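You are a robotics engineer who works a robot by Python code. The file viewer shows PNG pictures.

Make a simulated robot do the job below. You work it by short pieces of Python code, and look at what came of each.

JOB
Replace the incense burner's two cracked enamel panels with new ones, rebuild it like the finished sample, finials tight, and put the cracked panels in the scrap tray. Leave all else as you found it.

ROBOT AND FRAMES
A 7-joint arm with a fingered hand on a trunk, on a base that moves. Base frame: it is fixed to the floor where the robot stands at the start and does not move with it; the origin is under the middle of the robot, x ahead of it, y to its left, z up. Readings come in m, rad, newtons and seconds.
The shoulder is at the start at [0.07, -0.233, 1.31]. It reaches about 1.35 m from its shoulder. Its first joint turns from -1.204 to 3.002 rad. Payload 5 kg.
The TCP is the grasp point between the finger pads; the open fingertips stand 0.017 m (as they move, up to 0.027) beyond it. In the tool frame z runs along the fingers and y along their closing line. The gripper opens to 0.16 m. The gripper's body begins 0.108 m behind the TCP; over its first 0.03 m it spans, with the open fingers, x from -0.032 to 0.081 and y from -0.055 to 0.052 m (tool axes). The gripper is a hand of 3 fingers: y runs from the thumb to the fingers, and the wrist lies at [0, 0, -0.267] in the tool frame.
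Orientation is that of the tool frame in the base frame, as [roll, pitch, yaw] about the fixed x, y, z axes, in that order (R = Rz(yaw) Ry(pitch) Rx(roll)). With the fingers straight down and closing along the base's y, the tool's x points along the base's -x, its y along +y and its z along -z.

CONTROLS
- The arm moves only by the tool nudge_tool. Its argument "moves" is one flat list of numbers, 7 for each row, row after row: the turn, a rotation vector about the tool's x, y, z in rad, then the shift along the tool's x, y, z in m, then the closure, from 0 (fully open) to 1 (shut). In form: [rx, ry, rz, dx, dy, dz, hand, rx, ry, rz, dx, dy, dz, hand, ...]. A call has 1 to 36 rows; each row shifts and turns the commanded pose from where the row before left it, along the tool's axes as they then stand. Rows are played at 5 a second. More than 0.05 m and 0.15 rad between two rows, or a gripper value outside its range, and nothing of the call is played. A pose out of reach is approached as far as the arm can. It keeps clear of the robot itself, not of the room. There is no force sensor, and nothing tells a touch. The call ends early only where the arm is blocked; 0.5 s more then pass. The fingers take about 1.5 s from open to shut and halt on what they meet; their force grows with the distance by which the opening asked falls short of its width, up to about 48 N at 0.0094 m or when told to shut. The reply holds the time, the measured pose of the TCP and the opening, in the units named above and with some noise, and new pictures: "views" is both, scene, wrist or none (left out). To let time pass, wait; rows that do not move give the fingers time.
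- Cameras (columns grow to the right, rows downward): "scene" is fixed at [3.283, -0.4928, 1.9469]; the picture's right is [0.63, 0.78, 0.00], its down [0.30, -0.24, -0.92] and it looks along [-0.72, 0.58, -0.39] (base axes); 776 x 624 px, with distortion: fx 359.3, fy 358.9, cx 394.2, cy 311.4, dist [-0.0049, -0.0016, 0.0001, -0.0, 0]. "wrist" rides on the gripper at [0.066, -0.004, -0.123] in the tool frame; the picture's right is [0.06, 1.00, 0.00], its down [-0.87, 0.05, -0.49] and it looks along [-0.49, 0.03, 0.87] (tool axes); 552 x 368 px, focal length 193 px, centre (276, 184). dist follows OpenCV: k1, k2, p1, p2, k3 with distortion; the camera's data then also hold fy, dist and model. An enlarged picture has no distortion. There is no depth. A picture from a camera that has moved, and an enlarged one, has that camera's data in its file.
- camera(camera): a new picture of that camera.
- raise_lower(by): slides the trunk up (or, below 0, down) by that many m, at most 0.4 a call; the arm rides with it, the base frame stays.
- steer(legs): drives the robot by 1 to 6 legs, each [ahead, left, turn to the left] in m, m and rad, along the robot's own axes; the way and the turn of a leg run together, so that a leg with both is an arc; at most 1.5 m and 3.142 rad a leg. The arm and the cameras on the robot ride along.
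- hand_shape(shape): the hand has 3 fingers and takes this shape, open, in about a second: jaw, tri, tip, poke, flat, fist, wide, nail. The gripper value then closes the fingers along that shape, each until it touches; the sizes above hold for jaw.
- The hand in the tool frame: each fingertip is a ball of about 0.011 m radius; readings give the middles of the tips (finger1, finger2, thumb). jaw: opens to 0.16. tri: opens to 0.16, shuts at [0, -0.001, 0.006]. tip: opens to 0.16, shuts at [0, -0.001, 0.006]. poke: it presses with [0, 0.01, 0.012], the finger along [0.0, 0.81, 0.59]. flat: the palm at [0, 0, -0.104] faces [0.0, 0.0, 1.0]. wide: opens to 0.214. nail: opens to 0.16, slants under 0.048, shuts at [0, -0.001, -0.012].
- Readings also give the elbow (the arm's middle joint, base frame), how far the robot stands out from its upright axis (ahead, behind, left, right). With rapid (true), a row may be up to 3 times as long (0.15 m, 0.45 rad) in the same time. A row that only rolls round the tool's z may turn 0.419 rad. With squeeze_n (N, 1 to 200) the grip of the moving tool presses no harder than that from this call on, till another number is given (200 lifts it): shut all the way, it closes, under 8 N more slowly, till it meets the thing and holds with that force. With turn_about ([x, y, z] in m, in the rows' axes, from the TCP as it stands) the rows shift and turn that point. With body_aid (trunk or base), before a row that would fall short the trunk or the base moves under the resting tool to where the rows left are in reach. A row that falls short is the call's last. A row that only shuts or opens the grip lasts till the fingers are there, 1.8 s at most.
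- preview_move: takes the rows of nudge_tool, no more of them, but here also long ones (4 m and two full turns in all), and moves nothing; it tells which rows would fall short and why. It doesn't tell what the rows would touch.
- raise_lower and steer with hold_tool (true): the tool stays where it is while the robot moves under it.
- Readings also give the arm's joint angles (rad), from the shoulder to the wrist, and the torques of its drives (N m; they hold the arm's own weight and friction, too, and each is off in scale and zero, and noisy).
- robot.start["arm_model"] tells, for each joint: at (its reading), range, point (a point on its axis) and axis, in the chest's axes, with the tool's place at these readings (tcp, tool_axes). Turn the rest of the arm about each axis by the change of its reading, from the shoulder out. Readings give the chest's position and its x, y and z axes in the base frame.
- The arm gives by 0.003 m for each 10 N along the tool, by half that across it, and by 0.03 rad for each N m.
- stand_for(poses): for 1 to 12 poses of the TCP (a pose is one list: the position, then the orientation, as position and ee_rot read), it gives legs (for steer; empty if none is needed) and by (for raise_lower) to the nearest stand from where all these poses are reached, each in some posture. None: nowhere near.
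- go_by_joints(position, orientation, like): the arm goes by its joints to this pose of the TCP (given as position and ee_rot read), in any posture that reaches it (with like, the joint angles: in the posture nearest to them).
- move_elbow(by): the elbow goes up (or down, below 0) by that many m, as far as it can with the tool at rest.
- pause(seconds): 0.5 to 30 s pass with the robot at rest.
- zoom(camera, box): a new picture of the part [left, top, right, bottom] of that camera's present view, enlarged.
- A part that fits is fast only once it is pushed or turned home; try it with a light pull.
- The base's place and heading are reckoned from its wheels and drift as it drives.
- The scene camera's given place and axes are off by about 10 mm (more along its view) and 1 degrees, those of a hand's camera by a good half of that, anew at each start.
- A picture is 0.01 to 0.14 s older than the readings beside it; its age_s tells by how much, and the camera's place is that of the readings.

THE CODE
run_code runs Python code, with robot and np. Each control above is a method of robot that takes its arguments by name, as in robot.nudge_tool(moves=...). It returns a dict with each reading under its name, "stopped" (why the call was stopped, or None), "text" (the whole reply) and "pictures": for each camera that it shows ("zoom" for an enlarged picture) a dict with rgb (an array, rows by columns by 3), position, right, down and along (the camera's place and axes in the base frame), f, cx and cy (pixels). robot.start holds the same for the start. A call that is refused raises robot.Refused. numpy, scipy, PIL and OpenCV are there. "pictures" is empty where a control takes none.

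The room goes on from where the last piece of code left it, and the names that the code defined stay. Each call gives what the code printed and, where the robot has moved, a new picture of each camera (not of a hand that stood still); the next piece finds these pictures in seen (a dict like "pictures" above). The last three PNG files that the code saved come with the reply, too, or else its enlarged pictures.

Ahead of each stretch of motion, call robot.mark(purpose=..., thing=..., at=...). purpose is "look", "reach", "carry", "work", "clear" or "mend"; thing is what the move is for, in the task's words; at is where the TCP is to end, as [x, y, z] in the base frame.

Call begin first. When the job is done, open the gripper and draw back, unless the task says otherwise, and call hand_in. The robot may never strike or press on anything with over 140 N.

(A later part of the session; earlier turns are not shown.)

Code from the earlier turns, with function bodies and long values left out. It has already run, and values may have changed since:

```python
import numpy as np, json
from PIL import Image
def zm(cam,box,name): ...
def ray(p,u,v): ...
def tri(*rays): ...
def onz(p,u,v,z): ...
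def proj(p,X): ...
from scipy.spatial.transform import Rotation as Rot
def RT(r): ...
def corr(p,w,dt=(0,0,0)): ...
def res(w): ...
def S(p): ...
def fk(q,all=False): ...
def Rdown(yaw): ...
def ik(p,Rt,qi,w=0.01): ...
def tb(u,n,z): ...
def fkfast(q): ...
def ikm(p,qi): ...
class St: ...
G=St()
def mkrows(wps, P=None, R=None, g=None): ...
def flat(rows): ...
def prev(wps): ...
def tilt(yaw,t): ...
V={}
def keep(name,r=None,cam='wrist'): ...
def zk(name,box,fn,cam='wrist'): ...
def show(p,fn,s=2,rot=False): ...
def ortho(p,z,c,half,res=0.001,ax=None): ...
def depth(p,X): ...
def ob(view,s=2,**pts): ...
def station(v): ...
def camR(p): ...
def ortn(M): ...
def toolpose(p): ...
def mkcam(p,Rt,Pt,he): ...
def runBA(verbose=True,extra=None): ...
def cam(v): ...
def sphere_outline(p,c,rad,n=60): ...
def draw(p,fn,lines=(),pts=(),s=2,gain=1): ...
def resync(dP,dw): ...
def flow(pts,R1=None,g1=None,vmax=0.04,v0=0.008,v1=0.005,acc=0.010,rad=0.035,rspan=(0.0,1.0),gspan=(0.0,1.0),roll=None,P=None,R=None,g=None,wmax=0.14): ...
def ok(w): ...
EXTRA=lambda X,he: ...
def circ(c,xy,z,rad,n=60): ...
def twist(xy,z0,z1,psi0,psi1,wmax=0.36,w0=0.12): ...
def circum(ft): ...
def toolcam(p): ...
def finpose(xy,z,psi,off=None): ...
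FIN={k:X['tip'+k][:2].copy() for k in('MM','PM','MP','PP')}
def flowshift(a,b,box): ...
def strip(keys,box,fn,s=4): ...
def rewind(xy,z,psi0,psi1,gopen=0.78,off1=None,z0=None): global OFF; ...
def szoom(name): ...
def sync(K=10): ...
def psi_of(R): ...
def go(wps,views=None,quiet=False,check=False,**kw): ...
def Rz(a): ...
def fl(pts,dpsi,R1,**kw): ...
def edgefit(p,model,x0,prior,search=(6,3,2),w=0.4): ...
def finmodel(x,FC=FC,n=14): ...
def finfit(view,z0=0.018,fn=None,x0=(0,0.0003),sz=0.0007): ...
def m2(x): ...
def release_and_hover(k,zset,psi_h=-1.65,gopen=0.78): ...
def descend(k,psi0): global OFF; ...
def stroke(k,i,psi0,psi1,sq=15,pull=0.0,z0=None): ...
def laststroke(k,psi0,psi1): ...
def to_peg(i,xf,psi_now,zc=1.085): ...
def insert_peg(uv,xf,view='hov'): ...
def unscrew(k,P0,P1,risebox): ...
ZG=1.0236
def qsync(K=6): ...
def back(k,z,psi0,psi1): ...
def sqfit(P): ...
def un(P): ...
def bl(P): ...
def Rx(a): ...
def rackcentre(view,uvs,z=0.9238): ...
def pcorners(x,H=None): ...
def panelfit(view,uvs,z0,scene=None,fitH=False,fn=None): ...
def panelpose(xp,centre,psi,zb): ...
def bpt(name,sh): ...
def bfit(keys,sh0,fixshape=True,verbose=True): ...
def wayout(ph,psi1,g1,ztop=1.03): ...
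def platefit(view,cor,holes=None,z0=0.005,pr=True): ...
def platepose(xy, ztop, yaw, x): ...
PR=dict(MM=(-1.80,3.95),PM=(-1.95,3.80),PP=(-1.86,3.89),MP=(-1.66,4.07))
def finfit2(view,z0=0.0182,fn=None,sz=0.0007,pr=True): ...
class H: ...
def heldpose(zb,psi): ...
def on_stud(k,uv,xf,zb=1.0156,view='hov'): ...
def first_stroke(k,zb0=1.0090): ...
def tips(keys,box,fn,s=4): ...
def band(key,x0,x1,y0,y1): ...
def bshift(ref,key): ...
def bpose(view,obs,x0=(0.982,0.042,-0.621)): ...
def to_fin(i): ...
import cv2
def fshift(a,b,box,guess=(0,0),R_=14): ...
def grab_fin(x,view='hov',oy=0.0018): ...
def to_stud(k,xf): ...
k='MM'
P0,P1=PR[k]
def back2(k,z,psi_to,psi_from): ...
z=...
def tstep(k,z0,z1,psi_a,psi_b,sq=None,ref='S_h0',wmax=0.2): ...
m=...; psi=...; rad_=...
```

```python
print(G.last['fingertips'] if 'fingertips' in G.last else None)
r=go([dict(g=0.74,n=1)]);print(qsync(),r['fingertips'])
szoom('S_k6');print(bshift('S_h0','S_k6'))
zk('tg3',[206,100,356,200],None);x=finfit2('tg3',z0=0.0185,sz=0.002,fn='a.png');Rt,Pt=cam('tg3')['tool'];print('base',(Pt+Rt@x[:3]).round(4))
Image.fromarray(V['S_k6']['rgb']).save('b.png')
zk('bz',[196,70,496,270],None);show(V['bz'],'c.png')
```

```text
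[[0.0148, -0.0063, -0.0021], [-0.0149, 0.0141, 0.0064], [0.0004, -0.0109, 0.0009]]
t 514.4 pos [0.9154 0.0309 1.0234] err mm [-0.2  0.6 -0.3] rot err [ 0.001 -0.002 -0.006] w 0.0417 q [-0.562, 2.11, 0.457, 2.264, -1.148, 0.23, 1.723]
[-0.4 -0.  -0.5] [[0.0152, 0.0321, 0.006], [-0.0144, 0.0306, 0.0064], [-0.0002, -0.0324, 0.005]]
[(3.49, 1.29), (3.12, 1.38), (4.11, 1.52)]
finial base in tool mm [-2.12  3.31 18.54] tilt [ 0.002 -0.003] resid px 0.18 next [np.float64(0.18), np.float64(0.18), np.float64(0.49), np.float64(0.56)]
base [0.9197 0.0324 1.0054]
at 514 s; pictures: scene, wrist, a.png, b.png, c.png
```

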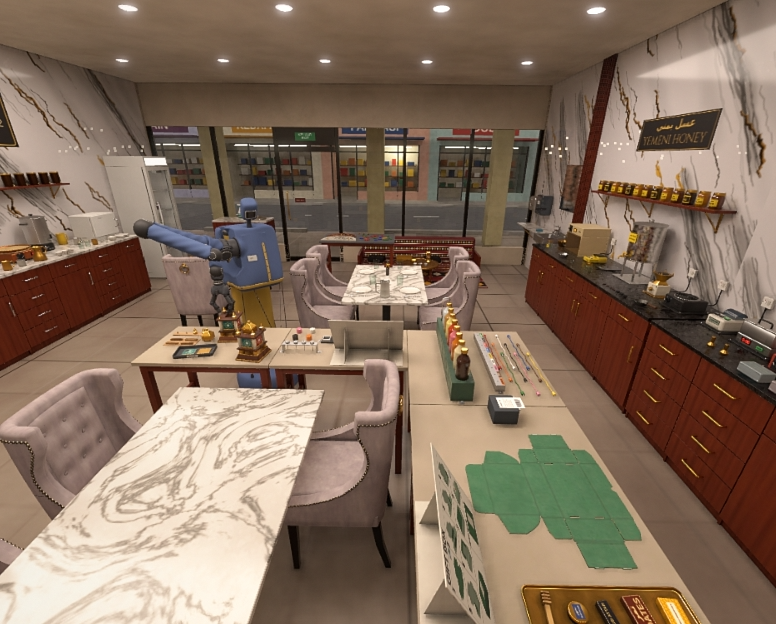

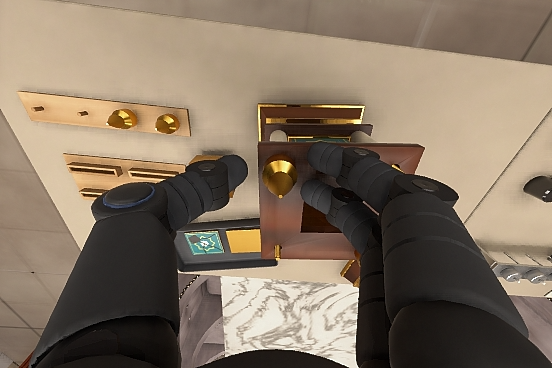

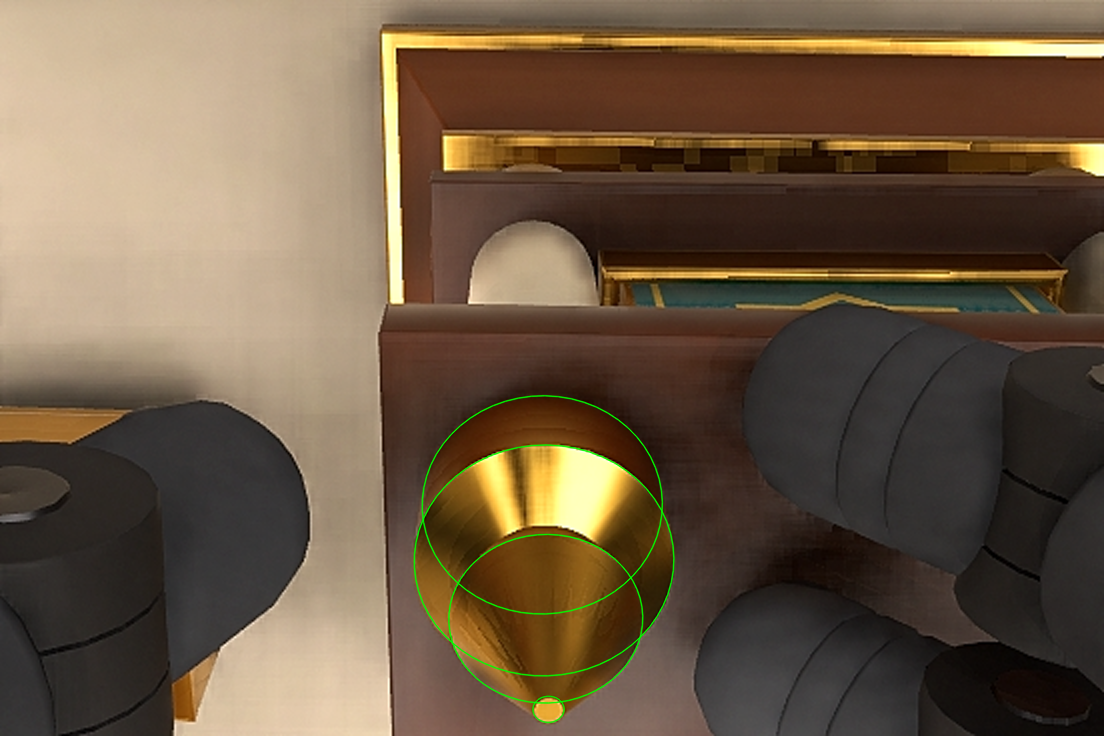

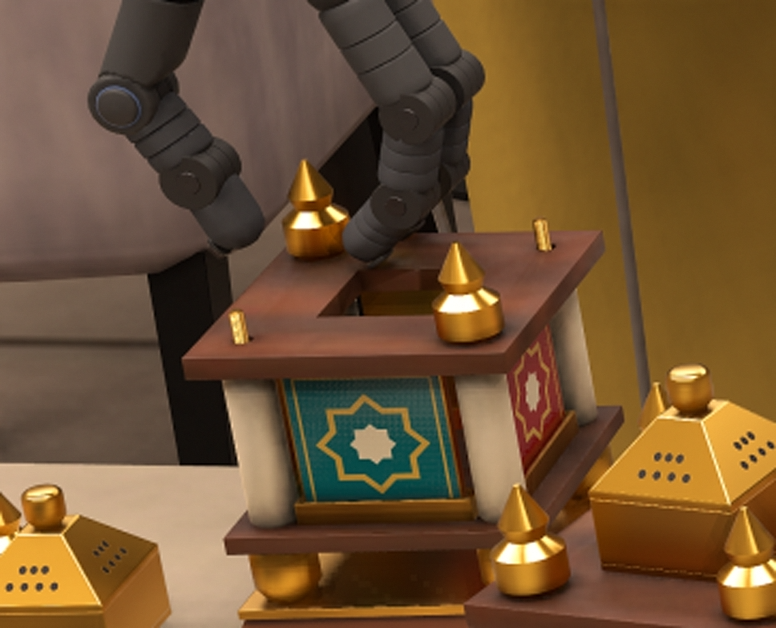

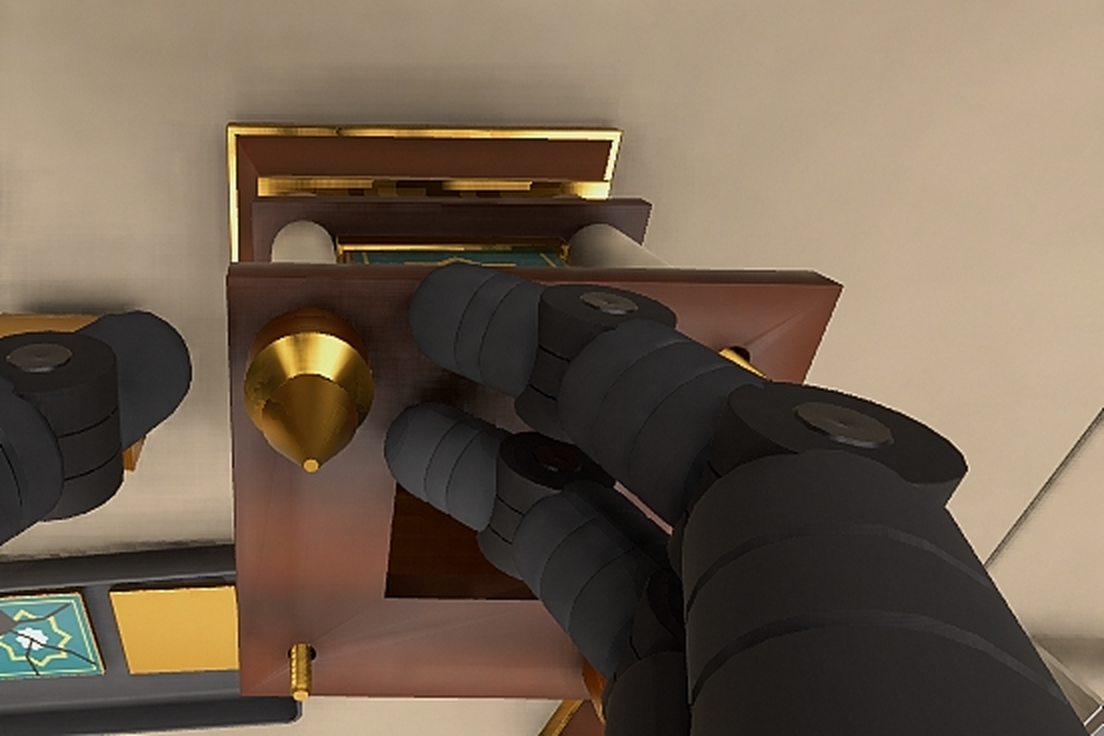

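```python
bx_=dict(PM=(220,302,254,334),MP=(522,208,552,240),PP=(432,242,497,330))
s={k_:fshift('S_h2','S_k6',b)[:2] for k_,b in bx_.items()};print(s)
mm=s['PM']+s['MP']-s['PP'];print('MM by others',mm)
tot=mm+np.array([-1.25,-0.58])+np.array([1.2,-0.27]);print('since S_i',tot)
print(band('S_i',298,303,195,240),band('S_k6',303,308,195,240),band('S_k6',300,310,195,240))
print([ (k_) for k_ in ('S_f','S_b','S_c','S_d','S_e','S_g','S_h')])
tips(['S_i','S_j','S_k5','S_k6'],(270,135,350,265),'b.png',s=3)
Image.fromarray(np.hstack([V[k_]['rgb'][60:400,150:650][::1,::1] for k_ in ('S_f','S_h')])).save('a.png')
```

```text
{'PM': array([3.55, 1.34]), 'MP': array([6.27, 1.4 ]), 'PP': array([3.34, 2.03])}
MM by others [6.48 0.71]
since S_i [ 6.43 -0.14]
[212.58 229.48] [211.68 228.57] [211.78 228.55]
['S_f', 'S_b', 'S_c', 'S_d', 'S_e', 'S_g', 'S_h']
at 514 s; pictures: b.png, a.png
```

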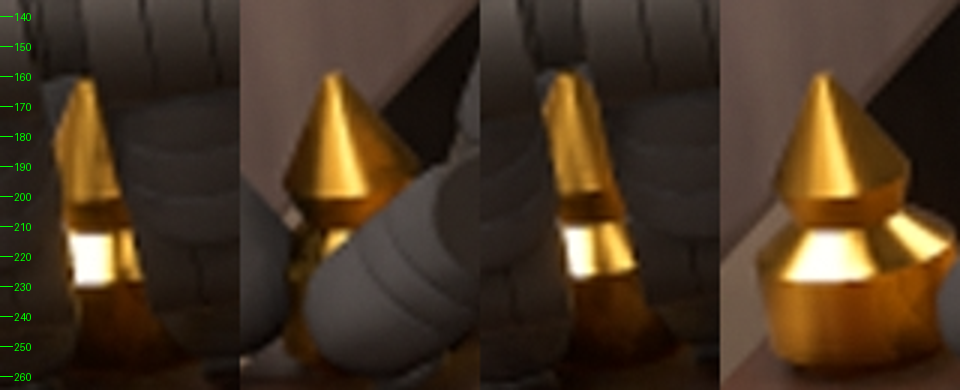

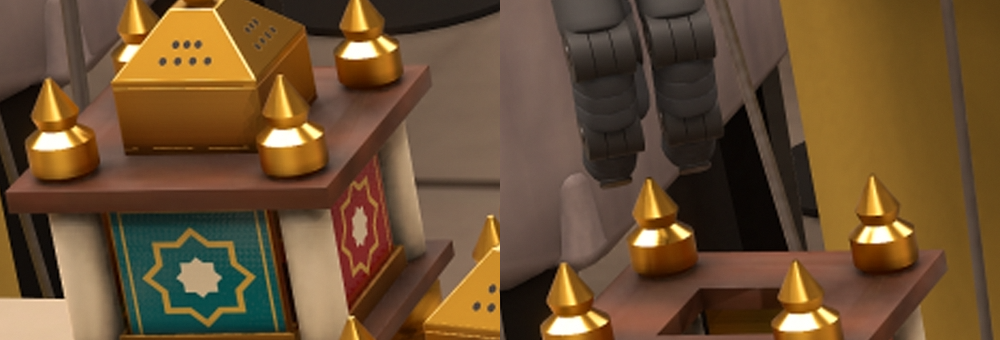

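```python
bx,F=bpose('bz',[('PM',.046,1.0196,(301,693)),('MM',.046,1.0481,(311.5,465)),('MM',.064,1.0055,(227,277)),('MP',.064,1.0055,(843,287)),('PM',.064,1.0055,(240,696))])
for k_ in F: print(k_,F[k_].round(4),((F[k_]-FIN[k_])*1000).round(1))
for k_ in ('S_h','S_z1','S_k6'): print(k_,V[k_]['f'],V[k_]['cx'],V[k_]['cy'],V[k_]['rgb'].shape)
FB=dict(MM=(278,236,330,332),PM=(190,322,250,420),PP=(425,318,490,415),MP=(500,232,560,325))
for k_,b in FB.items(): print(k_,'S_h->S_z1',fshift('S_h','S_z1',b,(0,-77)),'S_h->S_k6',fshift('S_h','S_k6',b,(5,-77)))
```

```text
burner [ 0.9837  0.0445 -0.6071 -0.0001] rms 0.61
MM [0.9197 0.033 ] [3.2 2. ]
PM [ 0.9953 -0.0195] [2.8 1.4]
MP [0.9722 0.1085] [3.8 1.6]
PP [1.0477 0.056 ] [3.4 1. ]
S_h 5516.5 2927.5 305.2 (628, 776, 3)
S_z1 5516.5 2927.5 228.2 (628, 776, 3)
S_k6 5516.5 2927.5 228.2 (628, 776, 3)
MM S_h->S_z1 [  0.15 -85.91   0.82] S_h->S_k6 [  6.13 -77.22   0.92]
Traceback (most recent call last):
  File "code139", line 6, in <module>
    for k_,b in FB.items(): print(k_,'S_h->S_z1',fshift('S_h','S_z1',b,(0,-77)),'S_h->S_k6',fshift('S_h','S_k6',b,(5,-77)))
                                                                                            ~~~~~~^^^^^^^^^^^^^^^^^^^^^^^^
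  File "code130", line 13, in fshift
    return np.round([i-R_+gx+q(*m[j,i-1:i+2]),j-R_+gy+q(*m[j-1:j+2,i]),m.max()],2)
                             ~^^^^^^^^^^^^^^^
TypeError: fshift.<locals>.<lambda>() missing 1 required positional argument: 'c'
at 514 s; pictures: none, as the robot has not moved
```

```python
a={k_:fshift('S_h','S_z1',FB[k_],(0,-77)) for k_ in ('PM','PP','MP')};print(a)
mm1=a['PM'][:2]+a['MP'][:2]-a['PP'][:2]+[0,77];print('MM: S_h->S_z1',mm1)
print('PP S_h->S_k6',fshift('S_h','S_k6',FB['PP'],(5,-77)),'MM',fshift('S_h','S_k6',(278,236,322,325),(5,-77)))
print('band tight',band('S_h',296,303,272,317)-77,'now',band('S_k6',302,309,195,240))
# S_z1 -> S_p1 through pictures with bare studs
for k_ in ('S_z2','S_a4','S_last','S_rc','S_rd','S_t1'):
    try: print(k_,bshift('S_z1',k_),bshift(k_,'S_p1'))
    except Exception as e: print(k_,e)
```

```text
{'PM': array([  0.75, -77.26,   0.98]), 'PP': array([  0.49, -76.98,   0.99]), 'MP': array([  1.64, -76.92,   0.93])}
MM: S_h->S_z1 [ 1.9 -0.2]
PP S_h->S_k6 [ 10.4  -78.71   0.97] MM [  6.14 -77.25   0.9 ]
band tight [212.45 229.34] now [211.72 228.57]
S_z2 [(0.01, 0.01), (-0.02, 0.01), (0.01, 0.01)] [(1.03, -0.04), (0.71, 0.1), (-0.11, -0.12)]
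S_a4 [(0.87, -0.03), (0.66, 0.29), (-0.33, -0.36)] [(0.15, -0.01), (0.02, -0.15), (0.23, 0.26)]
S_last [(0.87, -0.03), (0.67, 0.28), (-0.32, -0.31)] [(0.14, -0.01), (0.01, -0.14), (0.22, 0.21)]
S_rc [(0.86, -0.05), (0.61, 0.29), (-0.31, -0.32)] [(0.15, 0.05), (0.07, -0.15), (0.21, 0.22)]
S_rd [None, None, None] [None, None, None]
S_t1 [(1.05, -0.07), (0.78, 0.05), (-0.11, -0.16)] [(-0.0, 0.08), (-0.07, 0.05), (0.02, 0.04)]
at 514 s; pictures: none, as the robot has not moved
```

```python
FIN.update(F);FIN['MM']=np.array([0.9197,0.0327])
robot.mark(purpose='mend',thing='finial',at=[*FIN['MM'],ZG])
def back3(k,z,psi_to,psi_from):
    w=twist(FIN[k],z,z,psi_from,psi_to,wmax=0.42,w0=0.2)
    p0,R0=finpose(FIN[k],z,psi_from);dp=G.P-p0;rv=Rot.from_matrix(G.R@R0.T).as_rotvec()
    for i,a in enumerate(w[:4]):
        s_=1-(i+1)/4;a['p']=a['p']+dp*s_;a['R']=Rot.from_rotvec(rv*s_).as_matrix()@a['R']
    for a in w: a['g']=0.77
    return go(w,rapid=True,quiet=True,check=True)
back3(k,ZG,2.2,psi);psi=2.2
zk('tmp',[206,100,356,200],None);x=finfit2('tmp',z0=0.018,sz=0.002)
szoom('S_h0')
def tips_():
    return (np.array(G.last['fingertips'])*1000).round(1).tolist()
r=go([dict(g=1.0,n=1),dict(n=1)],squeeze_n=16,quiet=True);print(tips_(),circum(r['fingertips']))
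m,rad_=tstep(k,ZG,ZG-0.0001,psi,psi-0.8,wmax=0.25);psi-=0.8;print(tips_())
for i in range(6):
    if rad_<0.0195 or m>1.2: break
    m,rad_=tstep(k,ZG-0.0001,ZG-0.0001,psi,psi-0.4);psi-=0.4;print(tips_())
Image.fromarray(V['S_tmp']['rgb']).save('a.png')
```

```text
finial base in tool mm [-0.52  1.92 18.5 ] tilt [ 0.   -0.01] resid px 0.21 next [np.float64(0.26), np.float64(0.26), np.float64(0.27), np.float64(0.27)]
[[14.9, 16.9, 6.2], [-14.6, 25.1, 7.3], [0.0, -21.1, 4.9]] (array([-0.0049,  0.0028]), np.float64(0.024353992276003746))
psi 1.40 tq7 0.01 circ [-1.6  2.8] 18.8 burner [(-0.01, -0.05), (-0.05, 0.02), (0.03, 0.0)]
[[14.8, 12.0, 5.5], [-15.4, 15.5, 4.5], [-0.2, -16.0, 4.4]]
at 519 s; pictures: scene, wrist, a.png
```

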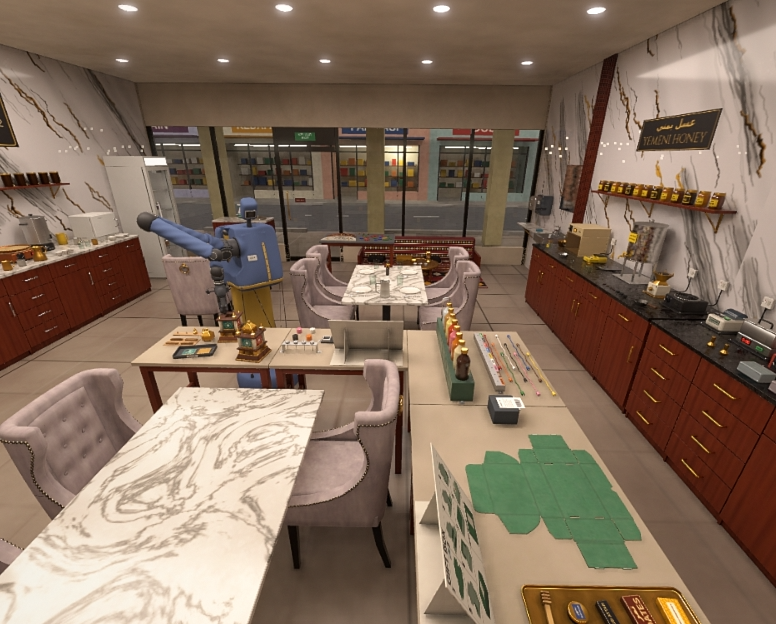

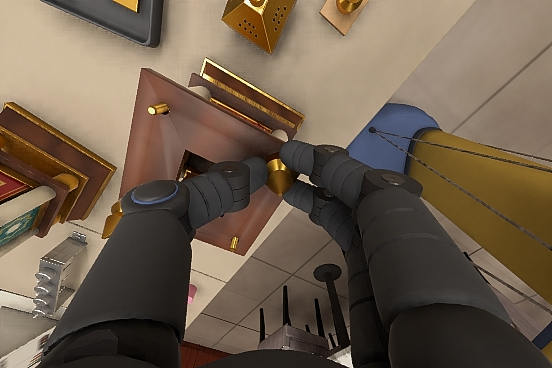

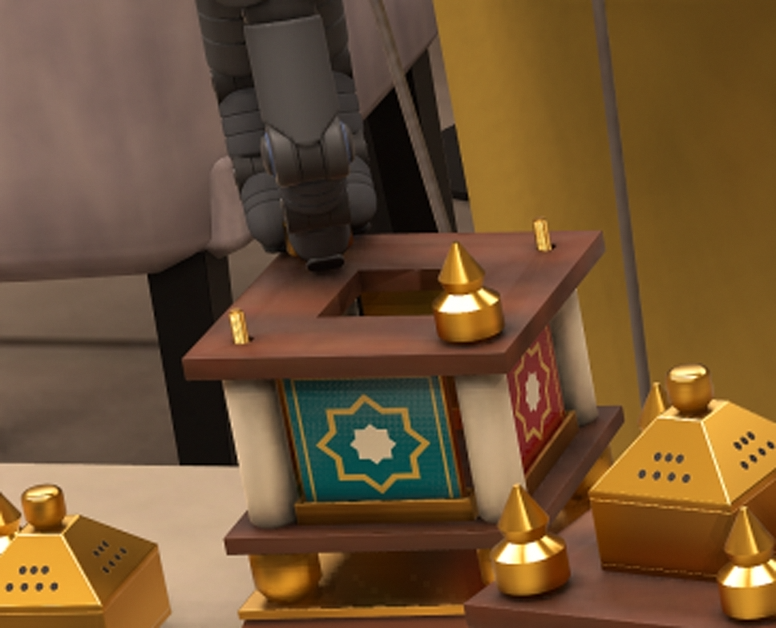

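```python
zk('u0',[251,155,311,200],None)
def enh(key,box=None,s=2,sig=6,gain=6):
    g=cv2.cvtColor(V[key]['rgb'],cv2.COLOR_RGB2GRAY).astype(np.float32)
    if box: g=g[box[1]:box[3],box[0]:box[2]]
    l=np.log(g+8);h=l-cv2.GaussianBlur(l,(0,0),sig);h=cv2.GaussianBlur(h,(0,0),0.8)
    return cv2.resize(np.clip(128+h*128*gain,0,255).astype(np.uint8),None,fx=s,fy=s,interpolation=cv2.INTER_CUBIC)
show(V['u0'],'a.png');Image.fromarray(enh('u0')).save('b.png')
Image.fromarray(np.hstack([enh('tg0',(180,110,400,365),s=3,sig=4),enh('tg1',(180,110,400,365),s=3,sig=4)])).save('c.png')
```

```text
at 519 s; pictures: a.png, b.png, c.png
```

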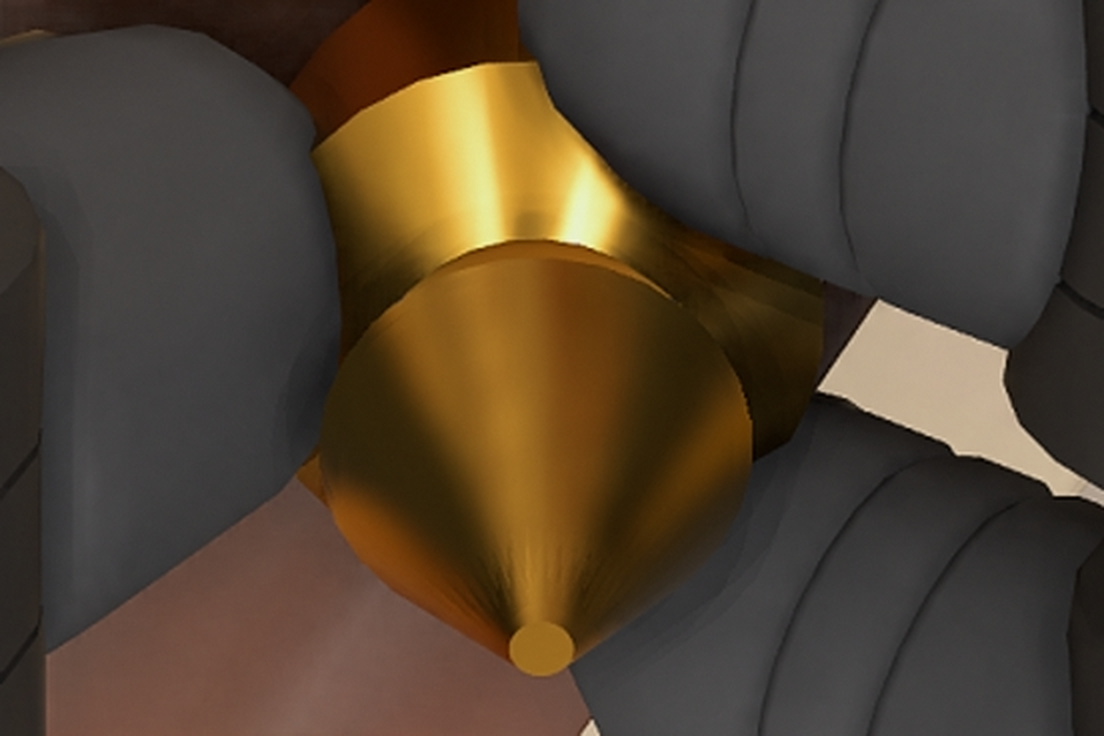

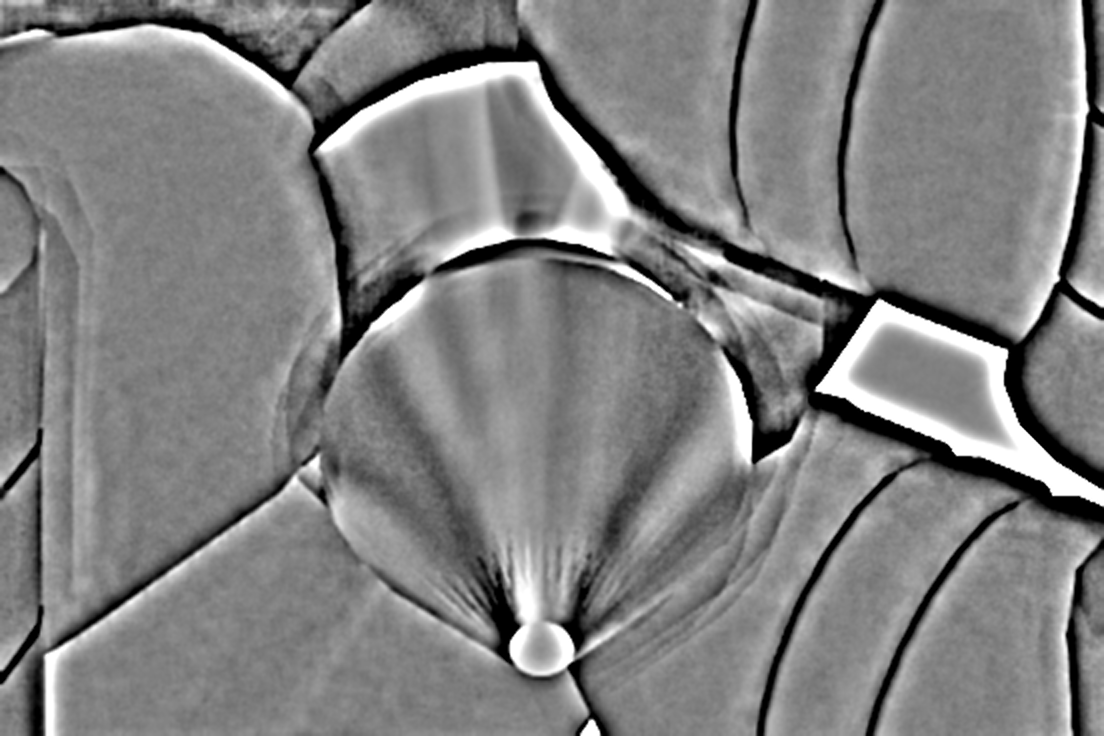

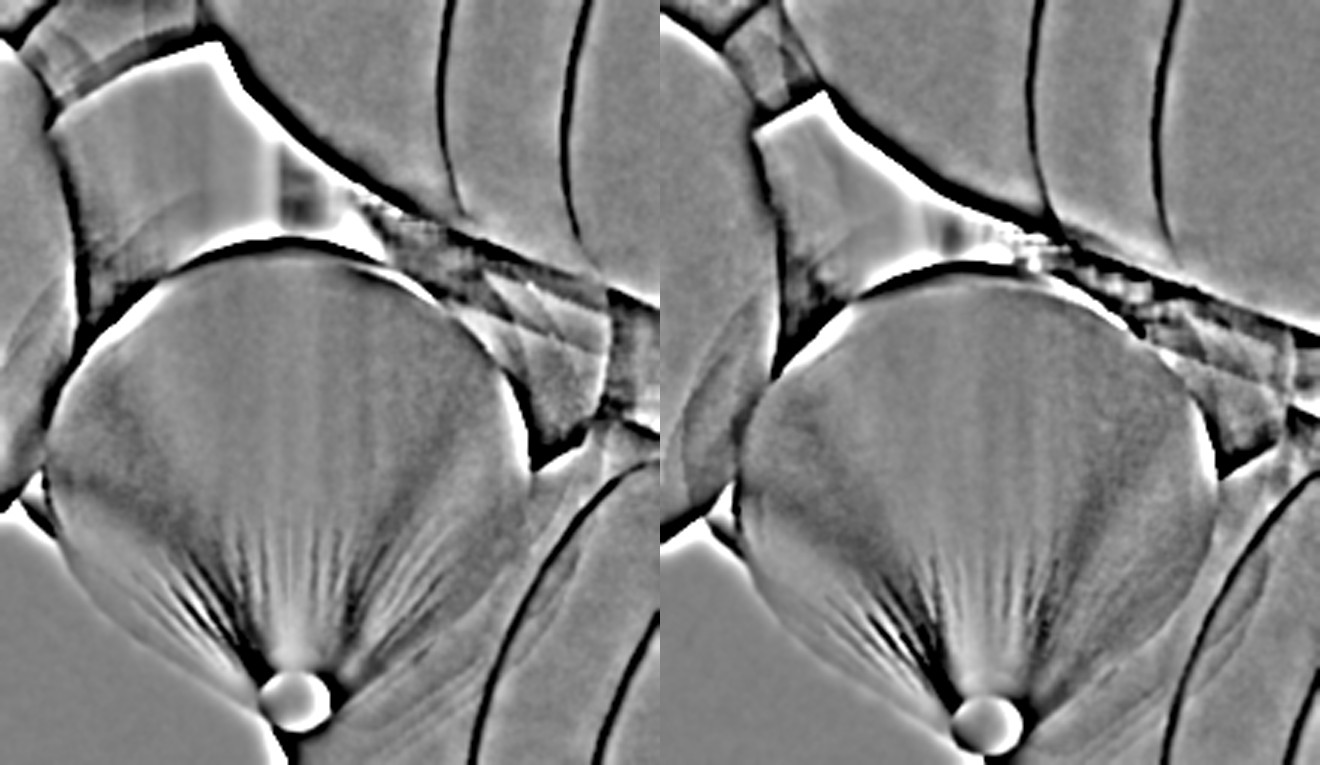

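```python
from scipy.ndimage import map_coordinates,gaussian_filter1d,gaussian_filter
def tipfit(view,uv0=None):
    p=V[view];tc=toolcam(p);g=cv2.cvtColor(p['rgb'],cv2.COLOR_RGB2GRAY).astype(np.float32);g=np.log(cv2.GaussianBlur(g,(0,0),1.0)+8)
    gy,gx=np.gradient(g);zt=0.0185-0.0426
    a=np.linspace(0,2*np.pi,48,endpoint=False);ring=np.c_[np.cos(a),np.sin(a),0*a]*0.0013
    def score(x,y):
        c=np.array([x,y,zt]);uv=proj(tc,c+ring);u0=proj(tc,c);n=uv-u0;n/=np.linalg.norm(n,axis=1)[:,None]
        d=map_coordinates(gx,uv.T[::-1],order=1)*n[:,0]+map_coordinates(gy,uv.T[::-1],order=1)*n[:,1];return np.sqrt(np.abs(d)).mean()
    best=max((score(x,y),x,y) for x in np.arange(-0.004,0.003,0.00015) for y in np.arange(-0.003,0.007,0.00015))
    best=max((score(x,y),x,y) for x in best[1]+np.arange(-0.0002,0.00021,0.00003) for y in best[2]+np.arange(-0.0002,0.00021,0.00003))
    return np.array([best[1],best[2],zt])
NA=720
def unwrap(view):
    p=V[view];tc=toolcam(p);t=tipfit(view);Rt,Pt=cam(view)['tool'];psi=np.arctan2(-Rt[1,0],-Rt[0,0])
    g=np.log(cv2.cvtColor(p['rgb'],cv2.COLOR_RGB2GRAY).astype(np.float32)+8)
    a=np.arange(NA)/NA*2*np.pi  # azimuth in the base frame
    rows=[]
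    for d in np.linspace(0.0015,0.0065,26):
        rr=0.0013+d*(0.00898-0.0013)/(0.0426-0.02778)
        W=np.c_[rr*np.cos(a),rr*np.sin(a),np.full(NA,-d)];uv=proj(tc,t+W@Rt);rows.append(map_coordinates(g,uv.T[::-1],order=3,mode='nearest'))
    U_=np.array(rows);H_=gaussian_filter1d(U_,1.5,axis=1,mode='wrap')-gaussian_filter1d(U_,8,axis=1,mode='wrap')
    vis=np.cos(a-psi-np.pi)>np.cos(1.75)
    return H_*vis,vis,psi,t
def turned(va,vb,show_=None):
    A,ma,pa,ta=unwrap(va);B,mb,pb,tb_=unwrap(vb);res=[]
    for s_ in range(-NA//2,NA//2):
        m=np.roll(ma,s_)&mb
        if m.sum()<120: continue
        x=np.roll(A,s_,axis=1)[:,m];y=B[:,m];x=np.tanh(x/0.02);y=np.tanh(y/0.02);res.append(((x*y).sum()/np.sqrt((x*x).sum()*(y*y).sum()),s_/NA*2*np.pi))
    res.sort(reverse=True);top=[]
    for c_,an in res:
        if all(abs(an-t_[1])>0.06 for t_ in top): top.append((round(float(c_),2),round(an,3)))
        if len(top)==3: break
    print(va,vb,'hand turned %.3f'%((pb-pa+np.pi)%(2*np.pi)-np.pi),'finial turned (corr, rad)',top,'tips',(ta*1000).round(1)[:2],(tb_*1000).round(1)[:2])
    if show_: Image.fromarray(np.clip(128+np.vstack([A,np.zeros((3,NA)),B])*1500,0,255).astype(np.uint8)).resize((1440,330)).save(show_)
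    return top
turned('tg0','tg1','a.png')
```

```text
tg0 tg1 hand turned -0.250 finial turned (corr, rad) [(0.68, -0.262), (0.43, -0.061), (0.27, -0.454)] tips [-1.6  3.8] [-2.5  4.9]
at 519 s; pictures: a.png
```

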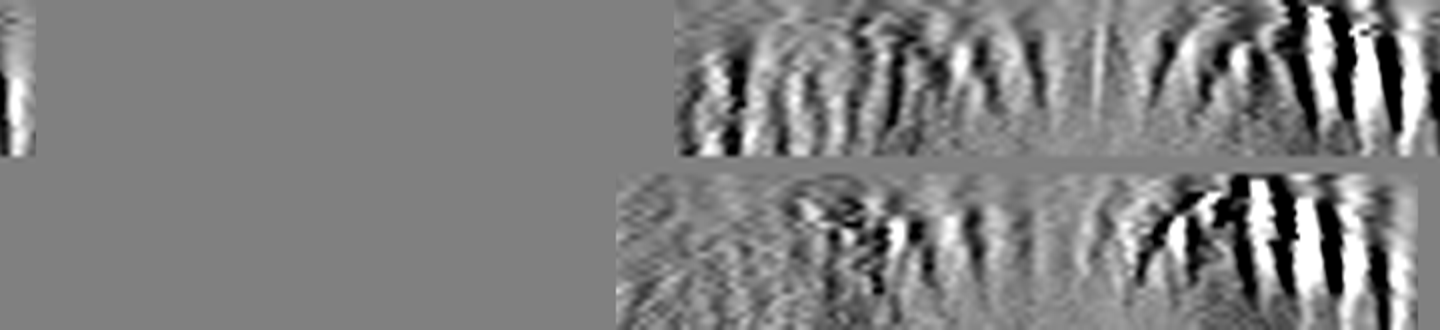

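```python
def rimres(view,h,rad,t=None,span=1.7):
    p=V[view];tc=toolcam(p);t=tipfit(view) if t is None else t;Rt,Pt=cam(view)['tool'];psi=np.arctan2(-Rt[1,0],-Rt[0,0])
    g=np.log(p['rgb'].astype(np.float32)+10);g=np.stack([cv2.GaussianBlur(g[...,i],(0,0),0.7) for i in range(3)])
    al=np.arange(-span,span,0.008);a=psi+np.pi+al;dr=np.linspace(-0.0006,0.0006,49);S=[]
    for d in dr:
        W=np.c_[(rad+d)*np.cos(a),(rad+d)*np.sin(a),np.full(len(a),h-0.0426)];uv=proj(tc,t+W@Rt)
        S.append([map_coordinates(g[i],uv.T[::-1],order=3,mode='nearest') for i in range(3)])
    S=np.array(S);D=np.sqrt((np.gradient(S,axis=0)**2).sum(1));i=D.argmax(0).clip(5,43);out=[];wt=[]
    for j in range(len(a)):
        ww=D[i[j]-5:i[j]+6,j];ww=np.clip(ww-0.5*ww.max(),0,None);out.append((ww*dr[i[j]-5:i[j]+6]).sum()/ww.sum());wt.append(D[:,j].max())
    return a,al,np.array(out),np.array(wt)
import matplotlib;matplotlib.use('Agg');import matplotlib.pyplot as plt
fig,ax=plt.subplots(4,1,figsize=(12,9))
for n_,(v_,h,rad) in enumerate([('u0',0.02778,0.00898),('u0',0.01654,0.01291),('tg0',0.02778,0.00898),('tg1',0.02778,0.00898)]):
    a,al,o,wt=rimres(v_,h,rad);ax[n_].scatter(a,o*1000,c=wt,s=6);ax[n_].set_title(v_+str(h));ax[n_].grid()
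plt.tight_layout();plt.savefig('a.png',dpi=90)
```

```text
Traceback (most recent call last):
  File "code144", line 13, in <module>
    import matplotlib;matplotlib.use('Agg');import matplotlib.pyplot as plt
    ^^^^^^^^^^^^^^^^^
ModuleNotFoundError: No module named 'matplotlib'
at 519 s; pictures: none, as the robot has not moved
```

```python
def plot(sets,fn):
    im=np.full((220*len(sets),1200,3),255,np.uint8)
    for n_,(al,o,wt,tt) in enumerate(sets):
        for xx in np.arange(-1.6,1.61,0.2): cv2.line(im,(int(600+xx*340),n_*220),(int(600+xx*340),n_*220+215),(225,225,225),1)
        for x_,y_,w_ in zip(al,o,wt): cv2.circle(im,(int(600+x_*340),int(n_*220+110-y_*1000*200)),2,(int(255*min(1,w_/0.15)),0,int(255*(1-min(1,w_/0.15)))),-1)
        cv2.putText(im,tt,(5,n_*220+15),0,0.5,(0,0,0))
    Image.fromarray(im).save(fn)
sets=[]
for v_,h,rad in [('u0',0.02778,0.00898),('u0',0.01654,0.01291),('tg0',0.02778,0.00898),('tg1',0.02778,0.00898)]:
    a,al,o,wt=rimres(v_,h,rad);sets.append((al,o,wt,v_+' '+str(h)))
plot(sets,'a.png')
```

```text
at 519 s; pictures: a.png
```

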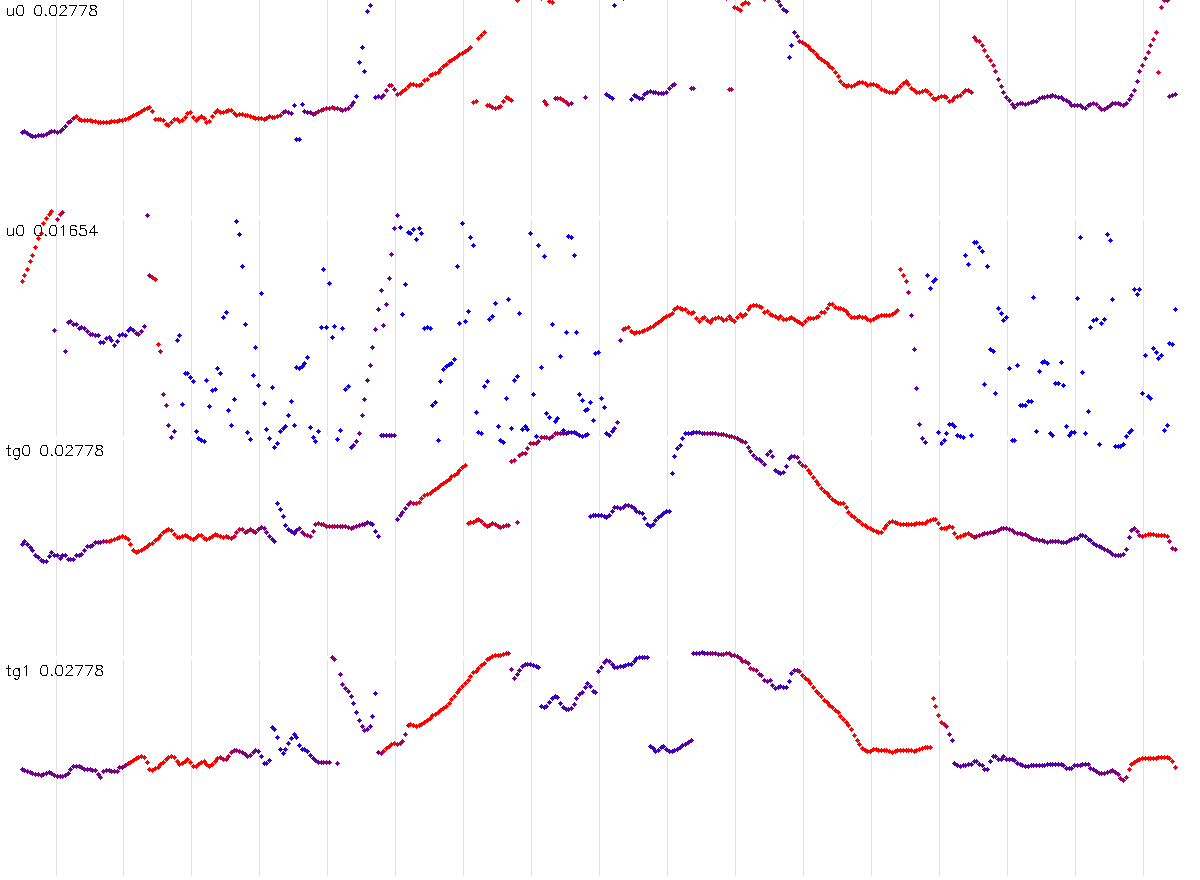

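```python
sets=[]
def addset(v_):
    a,al,o,wt=rimres(v_,0.01654,0.01291);sets.append((al,o,wt,v_))
addset('tg0');addset('tg1');addset('u0')
m,rad_=tstep(k,ZG-0.0001,ZG-0.0001,psi,psi-0.112);psi-=0.112;print(tips_());zk('u1',[251,155,311,200],None);addset('u1')
if m<1.2:
    m,rad_=tstep(k,ZG-0.0001,ZG-0.0001,psi,psi-0.336);psi-=0.336;print(tips_());zk('u2',[251,155,311,200],None);addset('u2')
plot(sets,'a.png');turned('u0','u1');turned('u1','u2')
Image.fromarray(np.hstack([V[v_]['rgb'][:,100:450] for v_ in ('u0','u1','u2')])).save('b.png')
```

```text
psi 1.29 tq7 0.15 circ [-1.6  2.8] 18.8 burner [(-0.01, -0.05), (-0.02, -0.17), (0.04, 0.03)]
[[14.8, 12.0, 5.5], [-15.4, 15.5, 4.5], [-0.2, -16.0, 4.4]]
psi 0.95 tq7 0.08 circ [-1.6  2.8] 18.0 burner [(0.03, -0.06), (-0.07, -0.17), (-0.15, -0.05)]
[[14.5, 10.9, 4.9], [-14.6, 15.3, 4.0], [-0.3, -15.2, 2.7]]
u0 u1 hand turned -0.113 finial turned (corr, rad) [(0.78, -0.113), (0.35, -0.305), (0.33, 0.079)] tips [-0.7  3.2] [-0.6  3.2]
u1 u2 hand turned -0.334 finial turned (corr, rad) [(0.72, -0.262), (0.34, -0.454), (0.33, 1.475)] tips [-0.6  3.2] [-1.2  3.9]
at 521 s; pictures: scene, wrist, a.png, b.png
```

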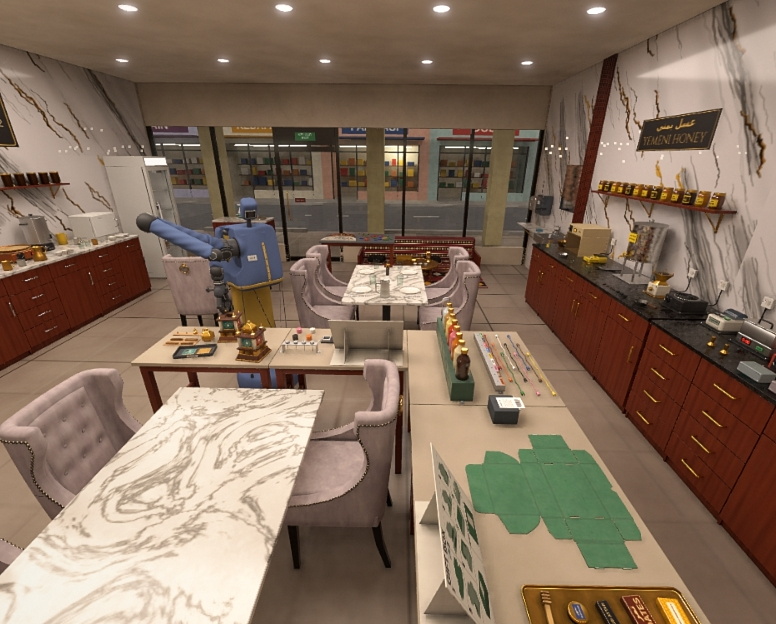

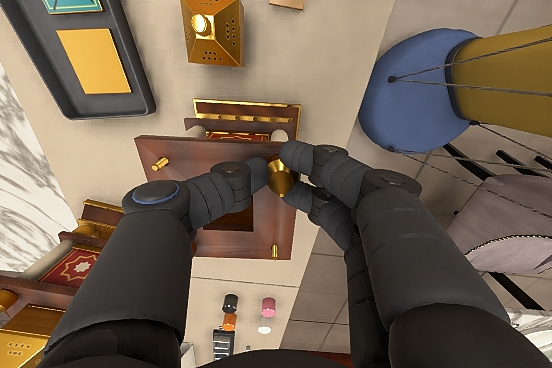

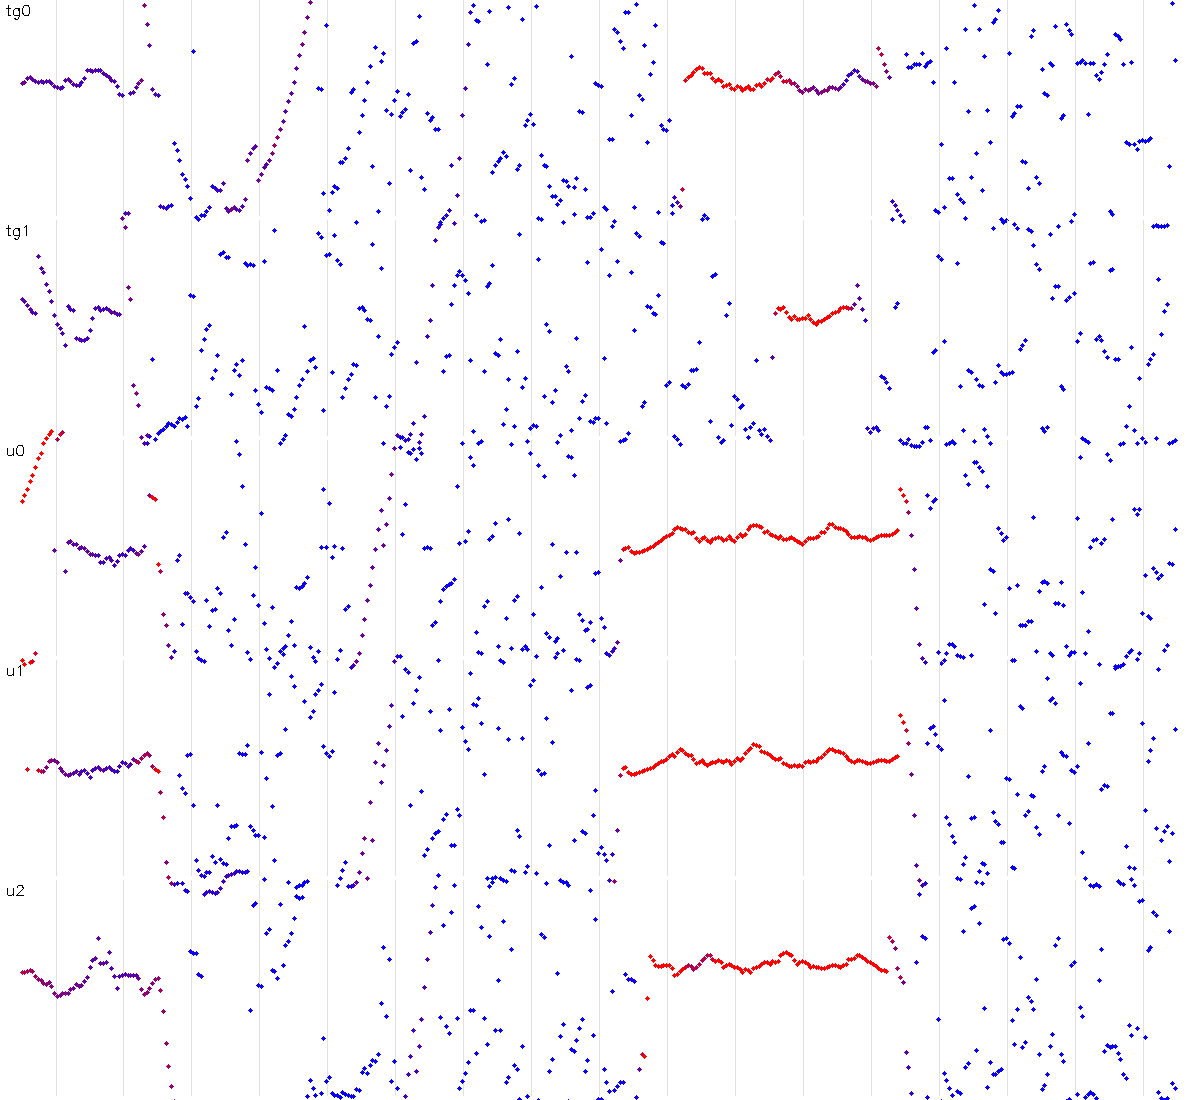

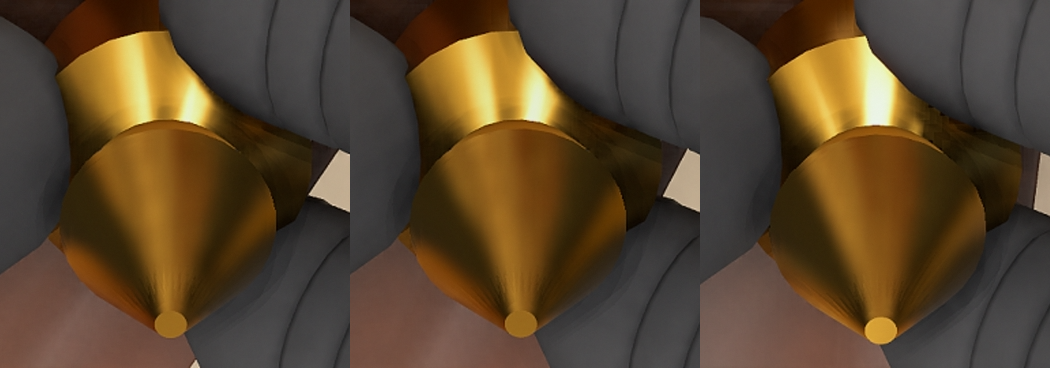

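```python
PER=2*np.pi/28
def rimphase(view):
    a,al,o,wt=rimres(view,0.01654,0.01291,span=1.0)
    # longest smooth run of rim points
    good=np.r_[np.abs(np.diff(o))<0.00004,False]&(np.abs(o)<0.00035);runs=[];i=0
    while i<len(good):
        j=i
        while j<len(good) and good[j]: j+=1
        if j>i: runs.append((j-i,i,j))
        i=j+1
    n,i,j=max(runs);i+=2;j-=2;x=al[i:j];y=o[i:j];best=[]
    for ph in np.arange(0,PER,0.003):
        d=(x-ph)%PER-PER/2;s=0.01291*np.cos(PER/2)/np.cos(d)-0.01291
        A_=np.c_[np.ones(len(x)),x];res=(y-s)-A_@np.linalg.lstsq(A_,y-s,rcond=None)[0];best.append((np.sqrt(np.mean(res**2)),ph))
    best.sort();return round(best[0][1],3),round(best[0][0]*1e6),round(best[-1][0]*1e6),round(x[-1]-x[0],2)
for v_ in ('tg0','tg1','u0','u1','u2'): print(v_,rimphase(v_))
U_n=2
def gstep(step,sq=None,z=ZG-0.0001):
    global psi,U_n
    m,rad_=tstep(k,z,z,psi,psi-step,sq=sq);psi-=step;U_n+=1;a,b='u%d'%(U_n-1),'u%d'%U_n
    zk(b,[251,155,311,200],None);t=turned(a,b);pa,pb=rimphase(a),rimphase(b);slip=(pb[0]-pa[0]+0.03)%PER-0.03
    print('   rim',pb,'slip mod facet %.3f'%slip,'tips',tips_());return m,slip,t[0][1]
for i in range(3):
    m,slip,t=gstep(0.336)
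    if m>1.2 or slip>0.06 or G.last['fingertips'][0][1]<0.006: break
Image.fromarray(np.hstack([V['u%d'%i]['rgb'][:,100:450] for i in range(max(0,U_n-2),U_n+1)])).save('b.png')
```

```text
tg0 (np.float64(0.075), 12, 54, np.float64(0.51))
tg1 (np.float64(0.087), 11, 45, np.float64(0.18))
u0 (np.float64(0.012), 13, 51, np.float64(0.77))
u1 (np.float64(0.009), 14, 53, np.float64(0.77))
u2 (np.float64(0.096), 12, 44, np.float64(0.66))
psi 0.62 tq7 0.04 circ [-2.5  3.5] 17.8 burner [(0.04, -0.7), (-0.02, -2.22), (3.11, -0.1)]
u2 u3 hand turned -0.342 finial turned (corr, rad) [(0.6, -0.236), (0.36, -0.428), (0.34, -1.981)] tips [-1.2  3.9] [-2.6  4.7]
   rim (np.float64(0.21), 8, 45, np.float64(0.28)) slip mod facet 0.114 tips [[14.8, 7.8, 4.6], [-14.5, 16.6, 4.8], [-0.1, -14.1, 2.9]]
at 522 s; pictures: scene, wrist, b.png
```

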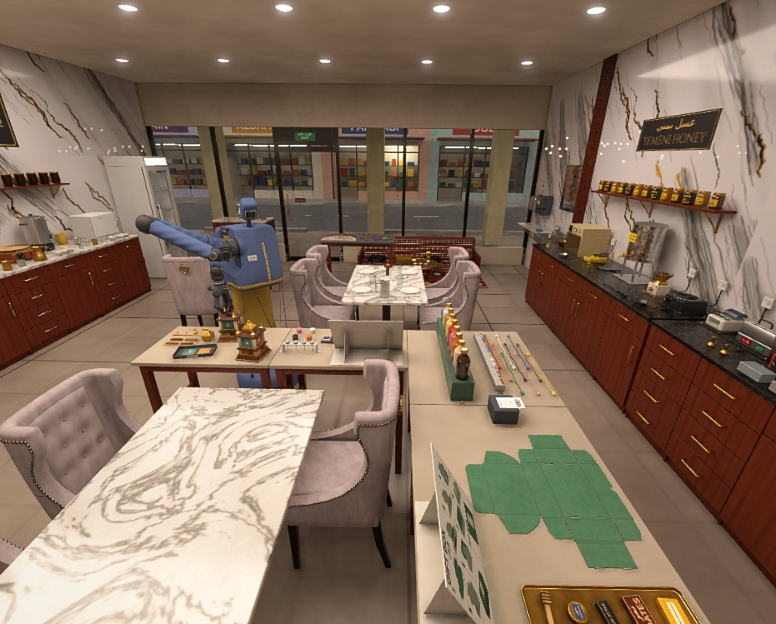

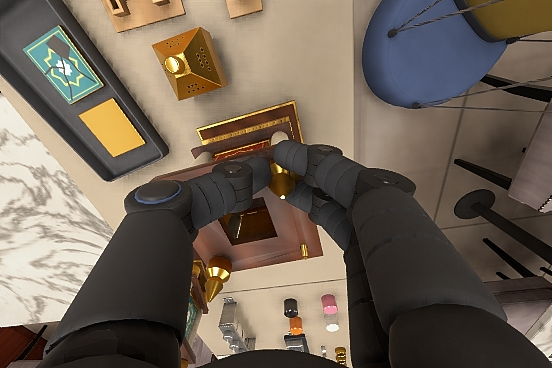

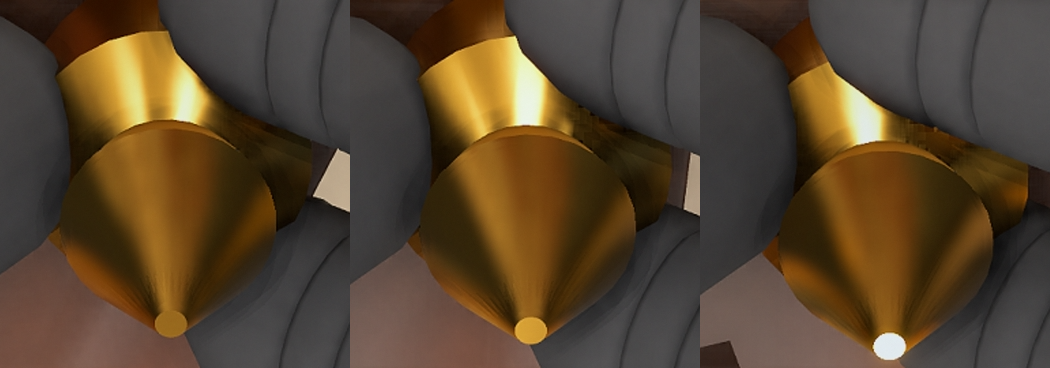

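```python
r=go([dict(g=0.75,n=1)]);print(qsync())
szoom('S_k7');print(bshift('S_k6','S_k7'))
zk('tg3',[206,100,356,200],None);x=finfit2('tg3',z0=0.0185,sz=0.002);Rt,Pt=cam('tg3')['tool'];print('base',(Pt+Rt@x[:3]).round(4))
zk('v0',[251,155,311,200],None);print(rimphase('v0'));turned('u3','v0')
Image.fromarray(V['S_k7']['rgb']).save('b.png');show(V['v0'],'a.png')
```

```text
t 523.5 pos [0.9193 0.0319 1.024 ] err mm [-0.7  0.2  0.5] rot err [-0.002  0.001 -0.001] w 0.0419 q [-0.531, 2.171, 0.382, 2.257, -1.073, 0.244, 0.461]
[-0.1 -0.1 -0. ]
[(4.06, -1.91), (5.44, -4.61), (11.4, -0.11)]
finial base in tool mm [ 0.25 -1.16 18.47] tilt [-0.037 -0.027] resid px 0.28 next [np.float64(0.28), np.float64(0.35), np.float64(0.67), np.float64(0.68)]
base [0.9206 0.0302 1.0053]
(np.float64(0.033), 16, 50, np.float64(1.52))
u3 v0 hand turned 0.004 finial turned (corr, rad) [(0.33, 2.443), (0.33, -0.166), (0.3, -1.92)] tips [-2.6  4.7] [-3.3  6.4]
at 523 s; pictures: scene, wrist, b.png, a.png
```

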